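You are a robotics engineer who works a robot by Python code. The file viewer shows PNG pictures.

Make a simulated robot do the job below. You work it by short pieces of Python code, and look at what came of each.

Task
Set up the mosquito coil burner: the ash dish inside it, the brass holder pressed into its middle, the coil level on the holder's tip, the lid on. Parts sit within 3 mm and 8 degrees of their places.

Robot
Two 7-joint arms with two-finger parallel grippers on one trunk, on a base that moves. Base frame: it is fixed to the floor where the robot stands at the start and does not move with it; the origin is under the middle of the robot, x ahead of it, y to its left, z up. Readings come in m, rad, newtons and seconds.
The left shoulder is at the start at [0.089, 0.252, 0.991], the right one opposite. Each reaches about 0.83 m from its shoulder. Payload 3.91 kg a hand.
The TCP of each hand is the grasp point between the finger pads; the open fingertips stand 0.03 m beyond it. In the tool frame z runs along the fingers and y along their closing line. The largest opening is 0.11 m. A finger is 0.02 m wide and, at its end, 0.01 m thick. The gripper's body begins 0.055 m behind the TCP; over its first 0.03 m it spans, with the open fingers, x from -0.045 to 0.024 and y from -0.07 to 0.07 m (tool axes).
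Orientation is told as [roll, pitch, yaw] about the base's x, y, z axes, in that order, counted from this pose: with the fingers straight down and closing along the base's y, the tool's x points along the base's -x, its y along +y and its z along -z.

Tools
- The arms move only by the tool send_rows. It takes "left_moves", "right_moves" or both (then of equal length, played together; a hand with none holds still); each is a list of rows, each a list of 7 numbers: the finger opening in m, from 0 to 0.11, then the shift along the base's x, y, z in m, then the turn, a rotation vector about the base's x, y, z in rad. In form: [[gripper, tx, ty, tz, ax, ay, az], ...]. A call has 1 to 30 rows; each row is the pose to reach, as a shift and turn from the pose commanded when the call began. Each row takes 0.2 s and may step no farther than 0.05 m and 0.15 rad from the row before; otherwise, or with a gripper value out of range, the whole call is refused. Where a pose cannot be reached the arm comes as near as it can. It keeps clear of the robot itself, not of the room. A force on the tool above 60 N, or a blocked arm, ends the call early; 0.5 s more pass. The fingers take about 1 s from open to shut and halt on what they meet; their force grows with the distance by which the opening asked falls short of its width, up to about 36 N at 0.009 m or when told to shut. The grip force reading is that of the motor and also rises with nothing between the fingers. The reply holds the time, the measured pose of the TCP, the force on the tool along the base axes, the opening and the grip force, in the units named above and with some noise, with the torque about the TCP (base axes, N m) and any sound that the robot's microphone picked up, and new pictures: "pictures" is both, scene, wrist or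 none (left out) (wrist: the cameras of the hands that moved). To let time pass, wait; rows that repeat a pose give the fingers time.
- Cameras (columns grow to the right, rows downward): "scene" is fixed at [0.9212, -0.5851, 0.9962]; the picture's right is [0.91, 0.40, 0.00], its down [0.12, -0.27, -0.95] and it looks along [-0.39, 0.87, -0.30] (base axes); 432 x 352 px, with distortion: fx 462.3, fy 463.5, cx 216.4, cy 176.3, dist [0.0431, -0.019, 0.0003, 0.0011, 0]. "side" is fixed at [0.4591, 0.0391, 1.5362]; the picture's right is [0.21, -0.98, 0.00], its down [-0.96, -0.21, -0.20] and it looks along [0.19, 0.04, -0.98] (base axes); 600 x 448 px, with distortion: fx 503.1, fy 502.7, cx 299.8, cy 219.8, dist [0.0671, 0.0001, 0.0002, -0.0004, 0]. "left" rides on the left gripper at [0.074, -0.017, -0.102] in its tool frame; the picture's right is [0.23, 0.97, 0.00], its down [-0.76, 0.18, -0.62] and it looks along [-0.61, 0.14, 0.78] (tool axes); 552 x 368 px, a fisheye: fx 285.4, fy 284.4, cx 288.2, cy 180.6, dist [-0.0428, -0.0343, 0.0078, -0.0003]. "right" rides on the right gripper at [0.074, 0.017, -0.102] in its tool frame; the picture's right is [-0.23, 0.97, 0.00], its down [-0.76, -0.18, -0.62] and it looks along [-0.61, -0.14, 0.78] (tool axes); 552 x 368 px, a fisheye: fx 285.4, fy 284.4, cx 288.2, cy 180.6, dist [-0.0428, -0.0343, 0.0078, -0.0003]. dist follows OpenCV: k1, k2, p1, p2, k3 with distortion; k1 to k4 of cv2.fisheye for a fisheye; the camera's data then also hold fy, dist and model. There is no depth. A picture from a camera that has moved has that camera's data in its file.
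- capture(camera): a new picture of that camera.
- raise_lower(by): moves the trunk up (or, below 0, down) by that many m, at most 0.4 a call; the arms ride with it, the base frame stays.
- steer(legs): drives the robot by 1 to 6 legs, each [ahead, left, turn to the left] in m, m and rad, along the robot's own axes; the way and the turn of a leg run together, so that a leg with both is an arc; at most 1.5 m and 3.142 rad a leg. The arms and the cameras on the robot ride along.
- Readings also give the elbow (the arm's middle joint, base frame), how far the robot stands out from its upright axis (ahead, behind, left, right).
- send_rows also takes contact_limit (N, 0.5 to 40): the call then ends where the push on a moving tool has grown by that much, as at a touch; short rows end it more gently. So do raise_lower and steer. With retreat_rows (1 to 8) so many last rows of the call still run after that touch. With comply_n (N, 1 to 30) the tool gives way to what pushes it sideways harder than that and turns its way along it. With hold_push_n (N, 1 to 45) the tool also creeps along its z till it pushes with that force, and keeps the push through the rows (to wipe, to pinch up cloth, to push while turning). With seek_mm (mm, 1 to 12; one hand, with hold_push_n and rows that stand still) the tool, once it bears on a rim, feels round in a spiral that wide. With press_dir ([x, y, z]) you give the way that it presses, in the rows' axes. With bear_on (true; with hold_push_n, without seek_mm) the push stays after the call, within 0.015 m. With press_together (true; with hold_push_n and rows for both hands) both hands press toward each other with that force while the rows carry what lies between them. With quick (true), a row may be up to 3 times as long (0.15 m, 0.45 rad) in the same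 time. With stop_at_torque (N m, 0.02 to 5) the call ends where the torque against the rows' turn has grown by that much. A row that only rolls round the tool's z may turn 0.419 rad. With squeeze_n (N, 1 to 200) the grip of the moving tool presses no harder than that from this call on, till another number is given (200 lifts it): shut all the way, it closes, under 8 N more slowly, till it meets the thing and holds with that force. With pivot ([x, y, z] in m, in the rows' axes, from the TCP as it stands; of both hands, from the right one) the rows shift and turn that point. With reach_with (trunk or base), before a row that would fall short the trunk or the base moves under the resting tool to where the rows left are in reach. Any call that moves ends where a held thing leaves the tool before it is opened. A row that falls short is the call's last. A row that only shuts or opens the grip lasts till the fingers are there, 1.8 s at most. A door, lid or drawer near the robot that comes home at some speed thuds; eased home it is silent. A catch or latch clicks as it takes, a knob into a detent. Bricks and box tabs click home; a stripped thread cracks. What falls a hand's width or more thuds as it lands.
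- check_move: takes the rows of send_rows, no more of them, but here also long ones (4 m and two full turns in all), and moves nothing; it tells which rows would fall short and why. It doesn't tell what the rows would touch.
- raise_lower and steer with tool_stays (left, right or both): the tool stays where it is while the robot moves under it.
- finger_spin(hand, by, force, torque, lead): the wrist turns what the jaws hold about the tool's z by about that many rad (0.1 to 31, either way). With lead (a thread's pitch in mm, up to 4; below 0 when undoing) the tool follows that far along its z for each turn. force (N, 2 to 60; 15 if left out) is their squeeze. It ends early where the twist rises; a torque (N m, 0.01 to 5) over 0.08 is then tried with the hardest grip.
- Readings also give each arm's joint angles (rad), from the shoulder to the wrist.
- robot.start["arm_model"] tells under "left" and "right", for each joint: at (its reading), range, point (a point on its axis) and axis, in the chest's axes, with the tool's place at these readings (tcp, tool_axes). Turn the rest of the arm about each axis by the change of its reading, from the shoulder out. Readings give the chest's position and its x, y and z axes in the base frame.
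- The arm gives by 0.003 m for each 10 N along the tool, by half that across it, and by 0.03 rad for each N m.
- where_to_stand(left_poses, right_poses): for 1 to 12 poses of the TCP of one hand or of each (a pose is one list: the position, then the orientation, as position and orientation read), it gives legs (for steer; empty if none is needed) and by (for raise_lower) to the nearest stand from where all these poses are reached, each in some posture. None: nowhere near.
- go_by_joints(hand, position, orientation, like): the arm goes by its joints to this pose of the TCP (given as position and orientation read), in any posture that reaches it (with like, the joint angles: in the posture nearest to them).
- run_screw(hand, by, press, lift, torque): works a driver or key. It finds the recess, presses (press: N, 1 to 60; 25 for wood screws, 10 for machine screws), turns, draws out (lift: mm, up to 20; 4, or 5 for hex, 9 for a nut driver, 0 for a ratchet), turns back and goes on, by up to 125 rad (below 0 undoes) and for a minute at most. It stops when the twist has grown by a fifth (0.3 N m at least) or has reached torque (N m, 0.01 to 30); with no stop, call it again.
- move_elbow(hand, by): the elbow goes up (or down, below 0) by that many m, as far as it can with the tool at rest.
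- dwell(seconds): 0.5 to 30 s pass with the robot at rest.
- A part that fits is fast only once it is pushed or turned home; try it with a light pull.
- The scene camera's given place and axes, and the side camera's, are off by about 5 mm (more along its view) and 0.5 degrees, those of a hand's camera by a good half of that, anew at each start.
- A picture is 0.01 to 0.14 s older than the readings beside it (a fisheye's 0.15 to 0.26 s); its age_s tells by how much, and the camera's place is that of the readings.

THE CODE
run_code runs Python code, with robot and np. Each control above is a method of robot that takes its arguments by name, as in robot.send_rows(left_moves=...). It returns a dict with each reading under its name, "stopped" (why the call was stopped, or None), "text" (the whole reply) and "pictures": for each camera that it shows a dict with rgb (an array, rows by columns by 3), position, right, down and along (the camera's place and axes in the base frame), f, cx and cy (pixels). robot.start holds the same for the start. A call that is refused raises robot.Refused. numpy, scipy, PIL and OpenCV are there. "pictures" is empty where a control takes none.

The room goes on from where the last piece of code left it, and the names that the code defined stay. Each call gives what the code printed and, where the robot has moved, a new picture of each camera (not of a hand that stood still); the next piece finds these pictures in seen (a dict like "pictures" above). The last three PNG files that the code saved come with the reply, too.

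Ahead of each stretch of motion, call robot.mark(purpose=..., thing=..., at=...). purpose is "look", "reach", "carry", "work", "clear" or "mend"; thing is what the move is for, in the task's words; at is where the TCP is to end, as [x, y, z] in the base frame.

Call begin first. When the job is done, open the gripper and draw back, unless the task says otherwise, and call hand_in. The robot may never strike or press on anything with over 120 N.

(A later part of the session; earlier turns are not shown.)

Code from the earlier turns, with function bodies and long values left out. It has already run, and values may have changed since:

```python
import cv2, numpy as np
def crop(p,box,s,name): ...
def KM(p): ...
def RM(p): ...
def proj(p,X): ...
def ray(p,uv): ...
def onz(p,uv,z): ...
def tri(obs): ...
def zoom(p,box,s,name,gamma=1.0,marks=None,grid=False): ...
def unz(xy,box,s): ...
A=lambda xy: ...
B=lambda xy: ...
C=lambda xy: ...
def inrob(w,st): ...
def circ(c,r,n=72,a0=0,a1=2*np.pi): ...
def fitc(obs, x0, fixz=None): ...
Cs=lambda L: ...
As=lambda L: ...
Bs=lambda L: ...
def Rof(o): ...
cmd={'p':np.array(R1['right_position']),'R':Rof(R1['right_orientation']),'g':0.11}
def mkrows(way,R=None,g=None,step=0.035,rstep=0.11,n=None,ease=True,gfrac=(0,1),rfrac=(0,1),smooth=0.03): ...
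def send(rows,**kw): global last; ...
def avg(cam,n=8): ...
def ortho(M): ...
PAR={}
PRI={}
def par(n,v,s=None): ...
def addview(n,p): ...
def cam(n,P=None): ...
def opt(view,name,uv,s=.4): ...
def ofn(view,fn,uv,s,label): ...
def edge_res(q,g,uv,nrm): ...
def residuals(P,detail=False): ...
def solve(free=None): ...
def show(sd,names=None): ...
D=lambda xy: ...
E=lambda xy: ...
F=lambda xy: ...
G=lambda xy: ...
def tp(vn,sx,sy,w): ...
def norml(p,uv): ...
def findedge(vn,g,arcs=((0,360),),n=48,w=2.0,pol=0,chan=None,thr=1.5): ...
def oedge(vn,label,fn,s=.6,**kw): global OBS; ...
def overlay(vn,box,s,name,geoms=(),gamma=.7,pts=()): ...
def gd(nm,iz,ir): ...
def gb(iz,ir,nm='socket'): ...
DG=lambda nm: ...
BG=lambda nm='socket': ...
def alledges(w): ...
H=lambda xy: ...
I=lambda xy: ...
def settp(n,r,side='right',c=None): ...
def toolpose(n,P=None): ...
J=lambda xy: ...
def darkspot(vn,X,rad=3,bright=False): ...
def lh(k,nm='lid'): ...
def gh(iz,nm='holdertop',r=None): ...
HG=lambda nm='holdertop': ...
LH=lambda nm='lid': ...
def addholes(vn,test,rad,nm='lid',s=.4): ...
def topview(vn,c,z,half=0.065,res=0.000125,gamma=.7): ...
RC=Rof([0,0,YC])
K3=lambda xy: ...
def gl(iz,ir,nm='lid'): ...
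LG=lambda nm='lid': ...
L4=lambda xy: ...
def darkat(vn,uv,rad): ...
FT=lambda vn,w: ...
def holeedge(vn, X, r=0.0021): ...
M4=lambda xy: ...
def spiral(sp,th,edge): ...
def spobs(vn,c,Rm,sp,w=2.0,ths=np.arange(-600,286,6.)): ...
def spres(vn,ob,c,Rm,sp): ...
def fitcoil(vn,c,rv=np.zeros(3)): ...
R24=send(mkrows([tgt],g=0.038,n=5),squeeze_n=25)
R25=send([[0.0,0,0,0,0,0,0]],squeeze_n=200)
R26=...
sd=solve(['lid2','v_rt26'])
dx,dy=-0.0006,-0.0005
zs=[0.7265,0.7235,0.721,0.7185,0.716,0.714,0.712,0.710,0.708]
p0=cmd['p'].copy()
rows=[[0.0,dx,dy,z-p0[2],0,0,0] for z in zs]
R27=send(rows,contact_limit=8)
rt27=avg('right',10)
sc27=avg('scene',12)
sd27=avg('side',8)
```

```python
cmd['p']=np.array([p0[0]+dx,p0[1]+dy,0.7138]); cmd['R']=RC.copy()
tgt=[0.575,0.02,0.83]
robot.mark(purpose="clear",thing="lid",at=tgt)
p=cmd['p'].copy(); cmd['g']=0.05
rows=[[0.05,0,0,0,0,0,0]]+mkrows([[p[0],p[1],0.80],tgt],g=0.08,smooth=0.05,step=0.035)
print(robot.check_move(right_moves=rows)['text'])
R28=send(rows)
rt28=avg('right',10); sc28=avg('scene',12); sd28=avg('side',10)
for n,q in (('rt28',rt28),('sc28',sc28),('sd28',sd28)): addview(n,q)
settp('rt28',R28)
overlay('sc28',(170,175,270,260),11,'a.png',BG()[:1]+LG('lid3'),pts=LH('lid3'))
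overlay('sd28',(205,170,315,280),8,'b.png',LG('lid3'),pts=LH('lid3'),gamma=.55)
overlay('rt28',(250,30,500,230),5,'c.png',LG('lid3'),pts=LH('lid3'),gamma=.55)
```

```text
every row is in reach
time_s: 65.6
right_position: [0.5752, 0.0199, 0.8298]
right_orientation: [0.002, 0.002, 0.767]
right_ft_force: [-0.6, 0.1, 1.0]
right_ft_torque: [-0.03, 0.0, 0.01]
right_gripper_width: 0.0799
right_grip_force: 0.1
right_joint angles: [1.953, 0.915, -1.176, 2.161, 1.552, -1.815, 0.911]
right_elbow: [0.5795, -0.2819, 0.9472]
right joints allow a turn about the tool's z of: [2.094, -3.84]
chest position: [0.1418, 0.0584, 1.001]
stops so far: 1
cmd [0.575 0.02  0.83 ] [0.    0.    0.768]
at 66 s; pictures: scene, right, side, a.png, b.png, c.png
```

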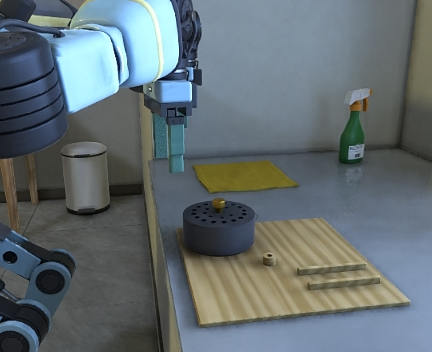

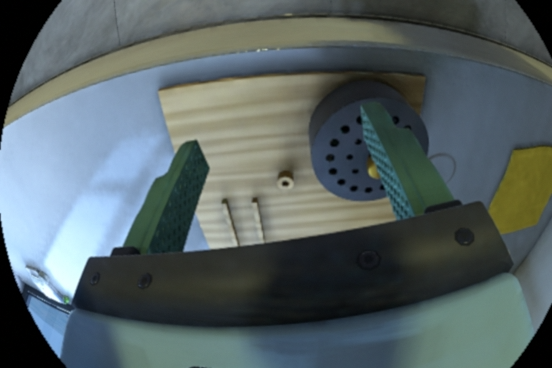

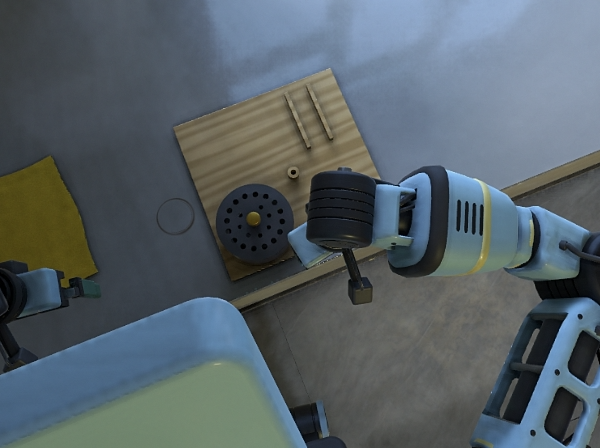

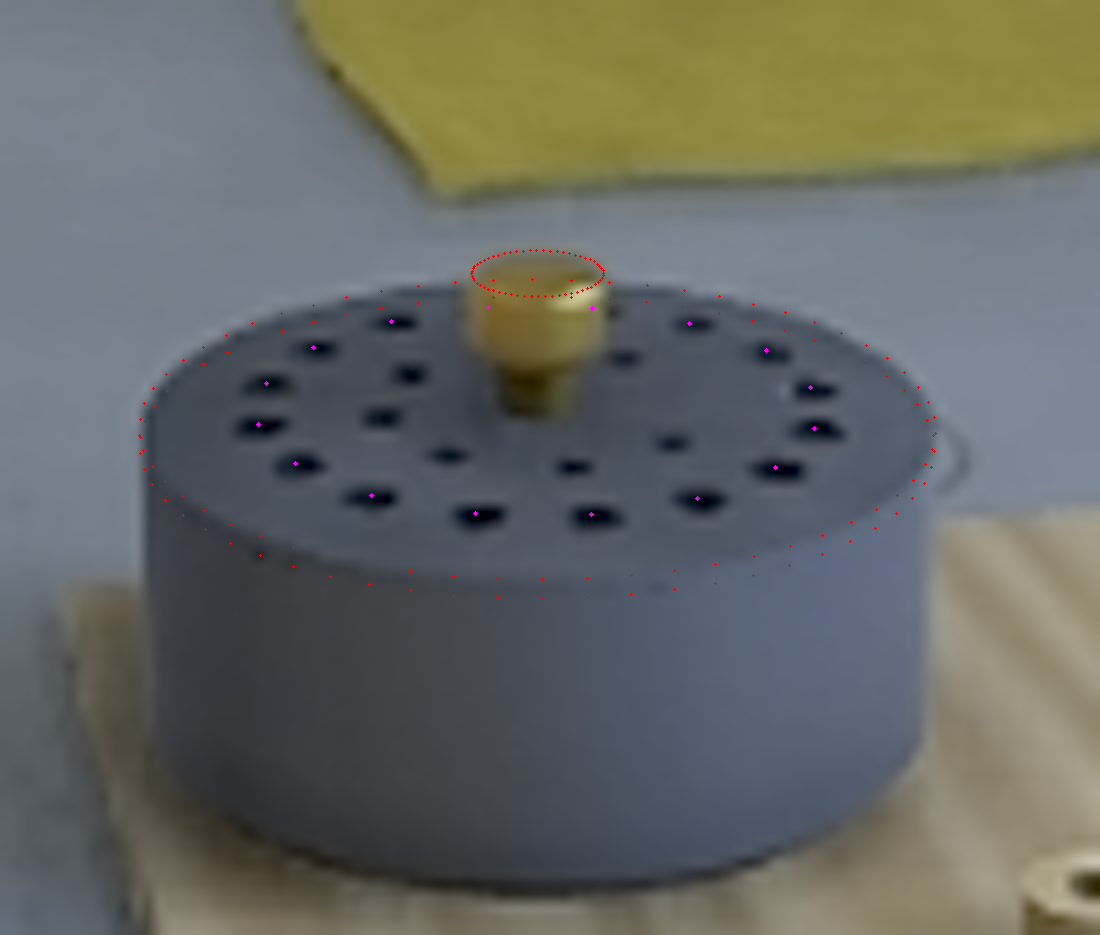

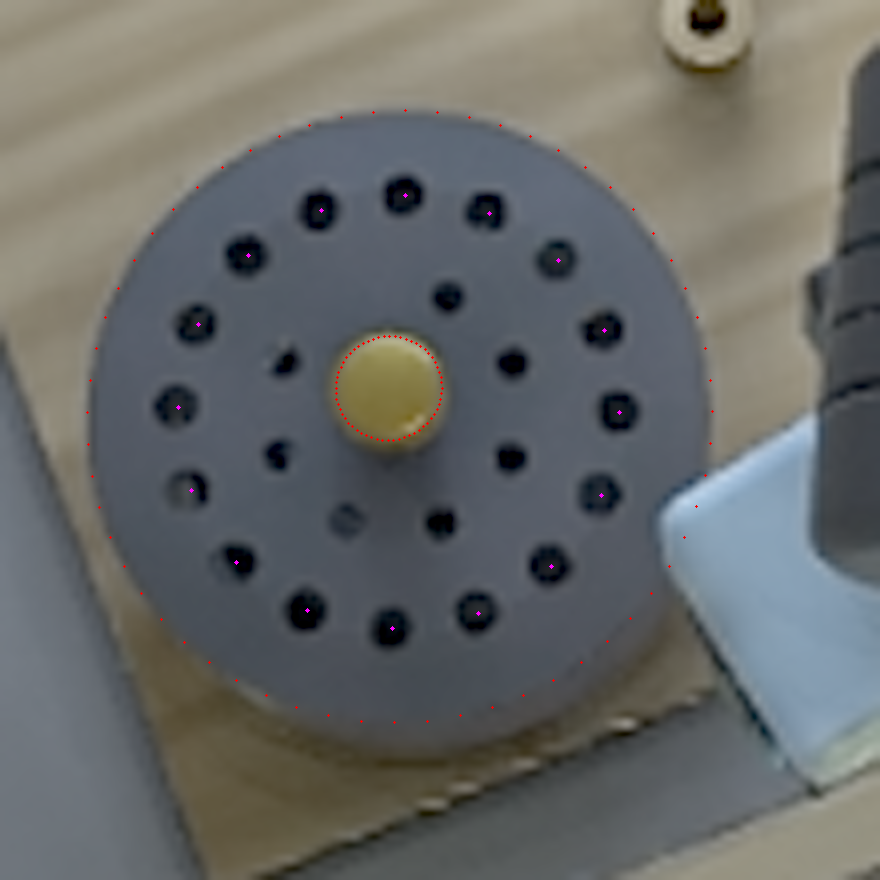

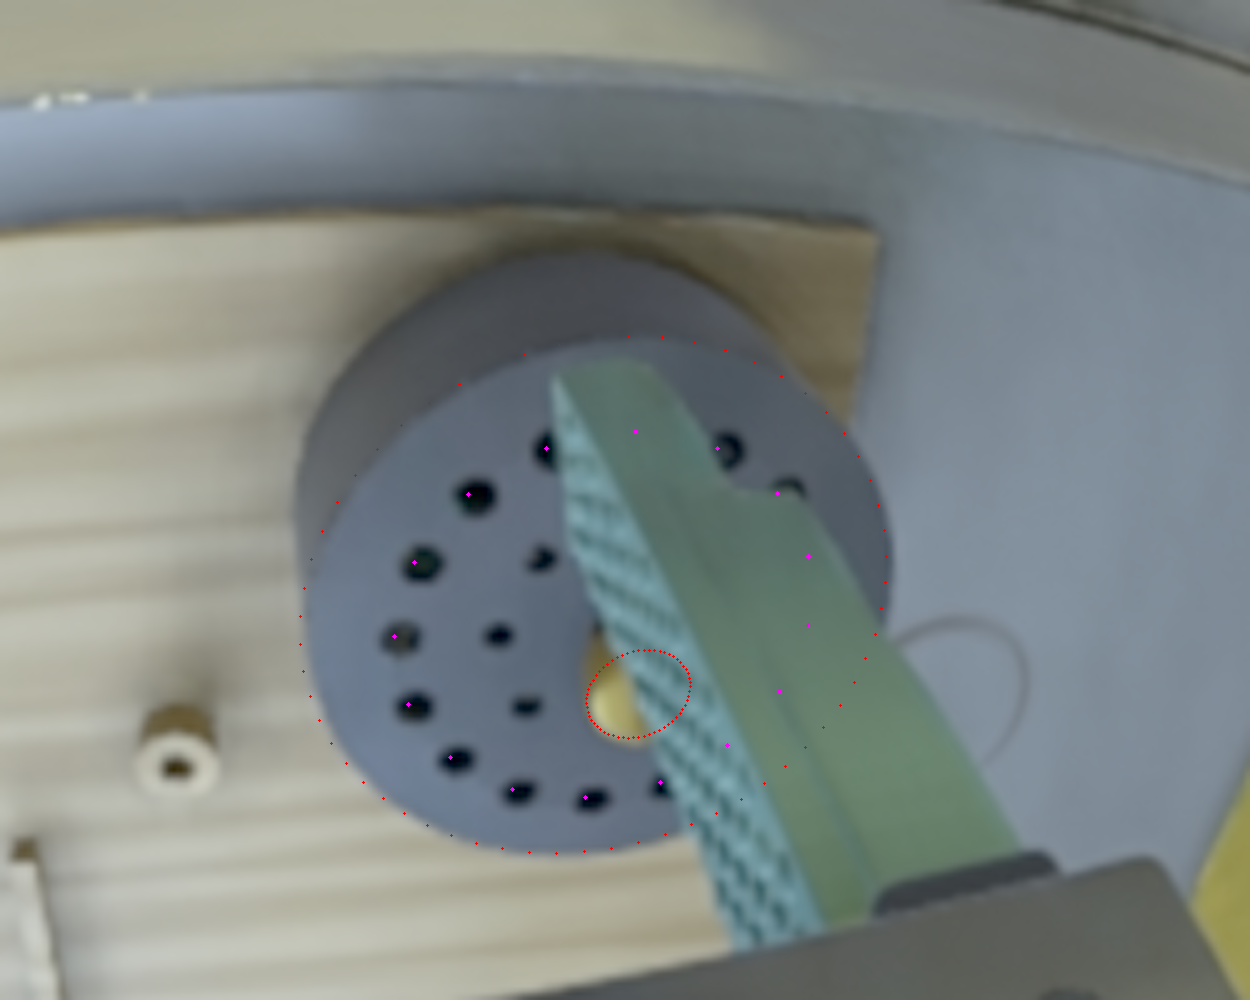

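Request:
hand_in()

```text
Handed in.
```

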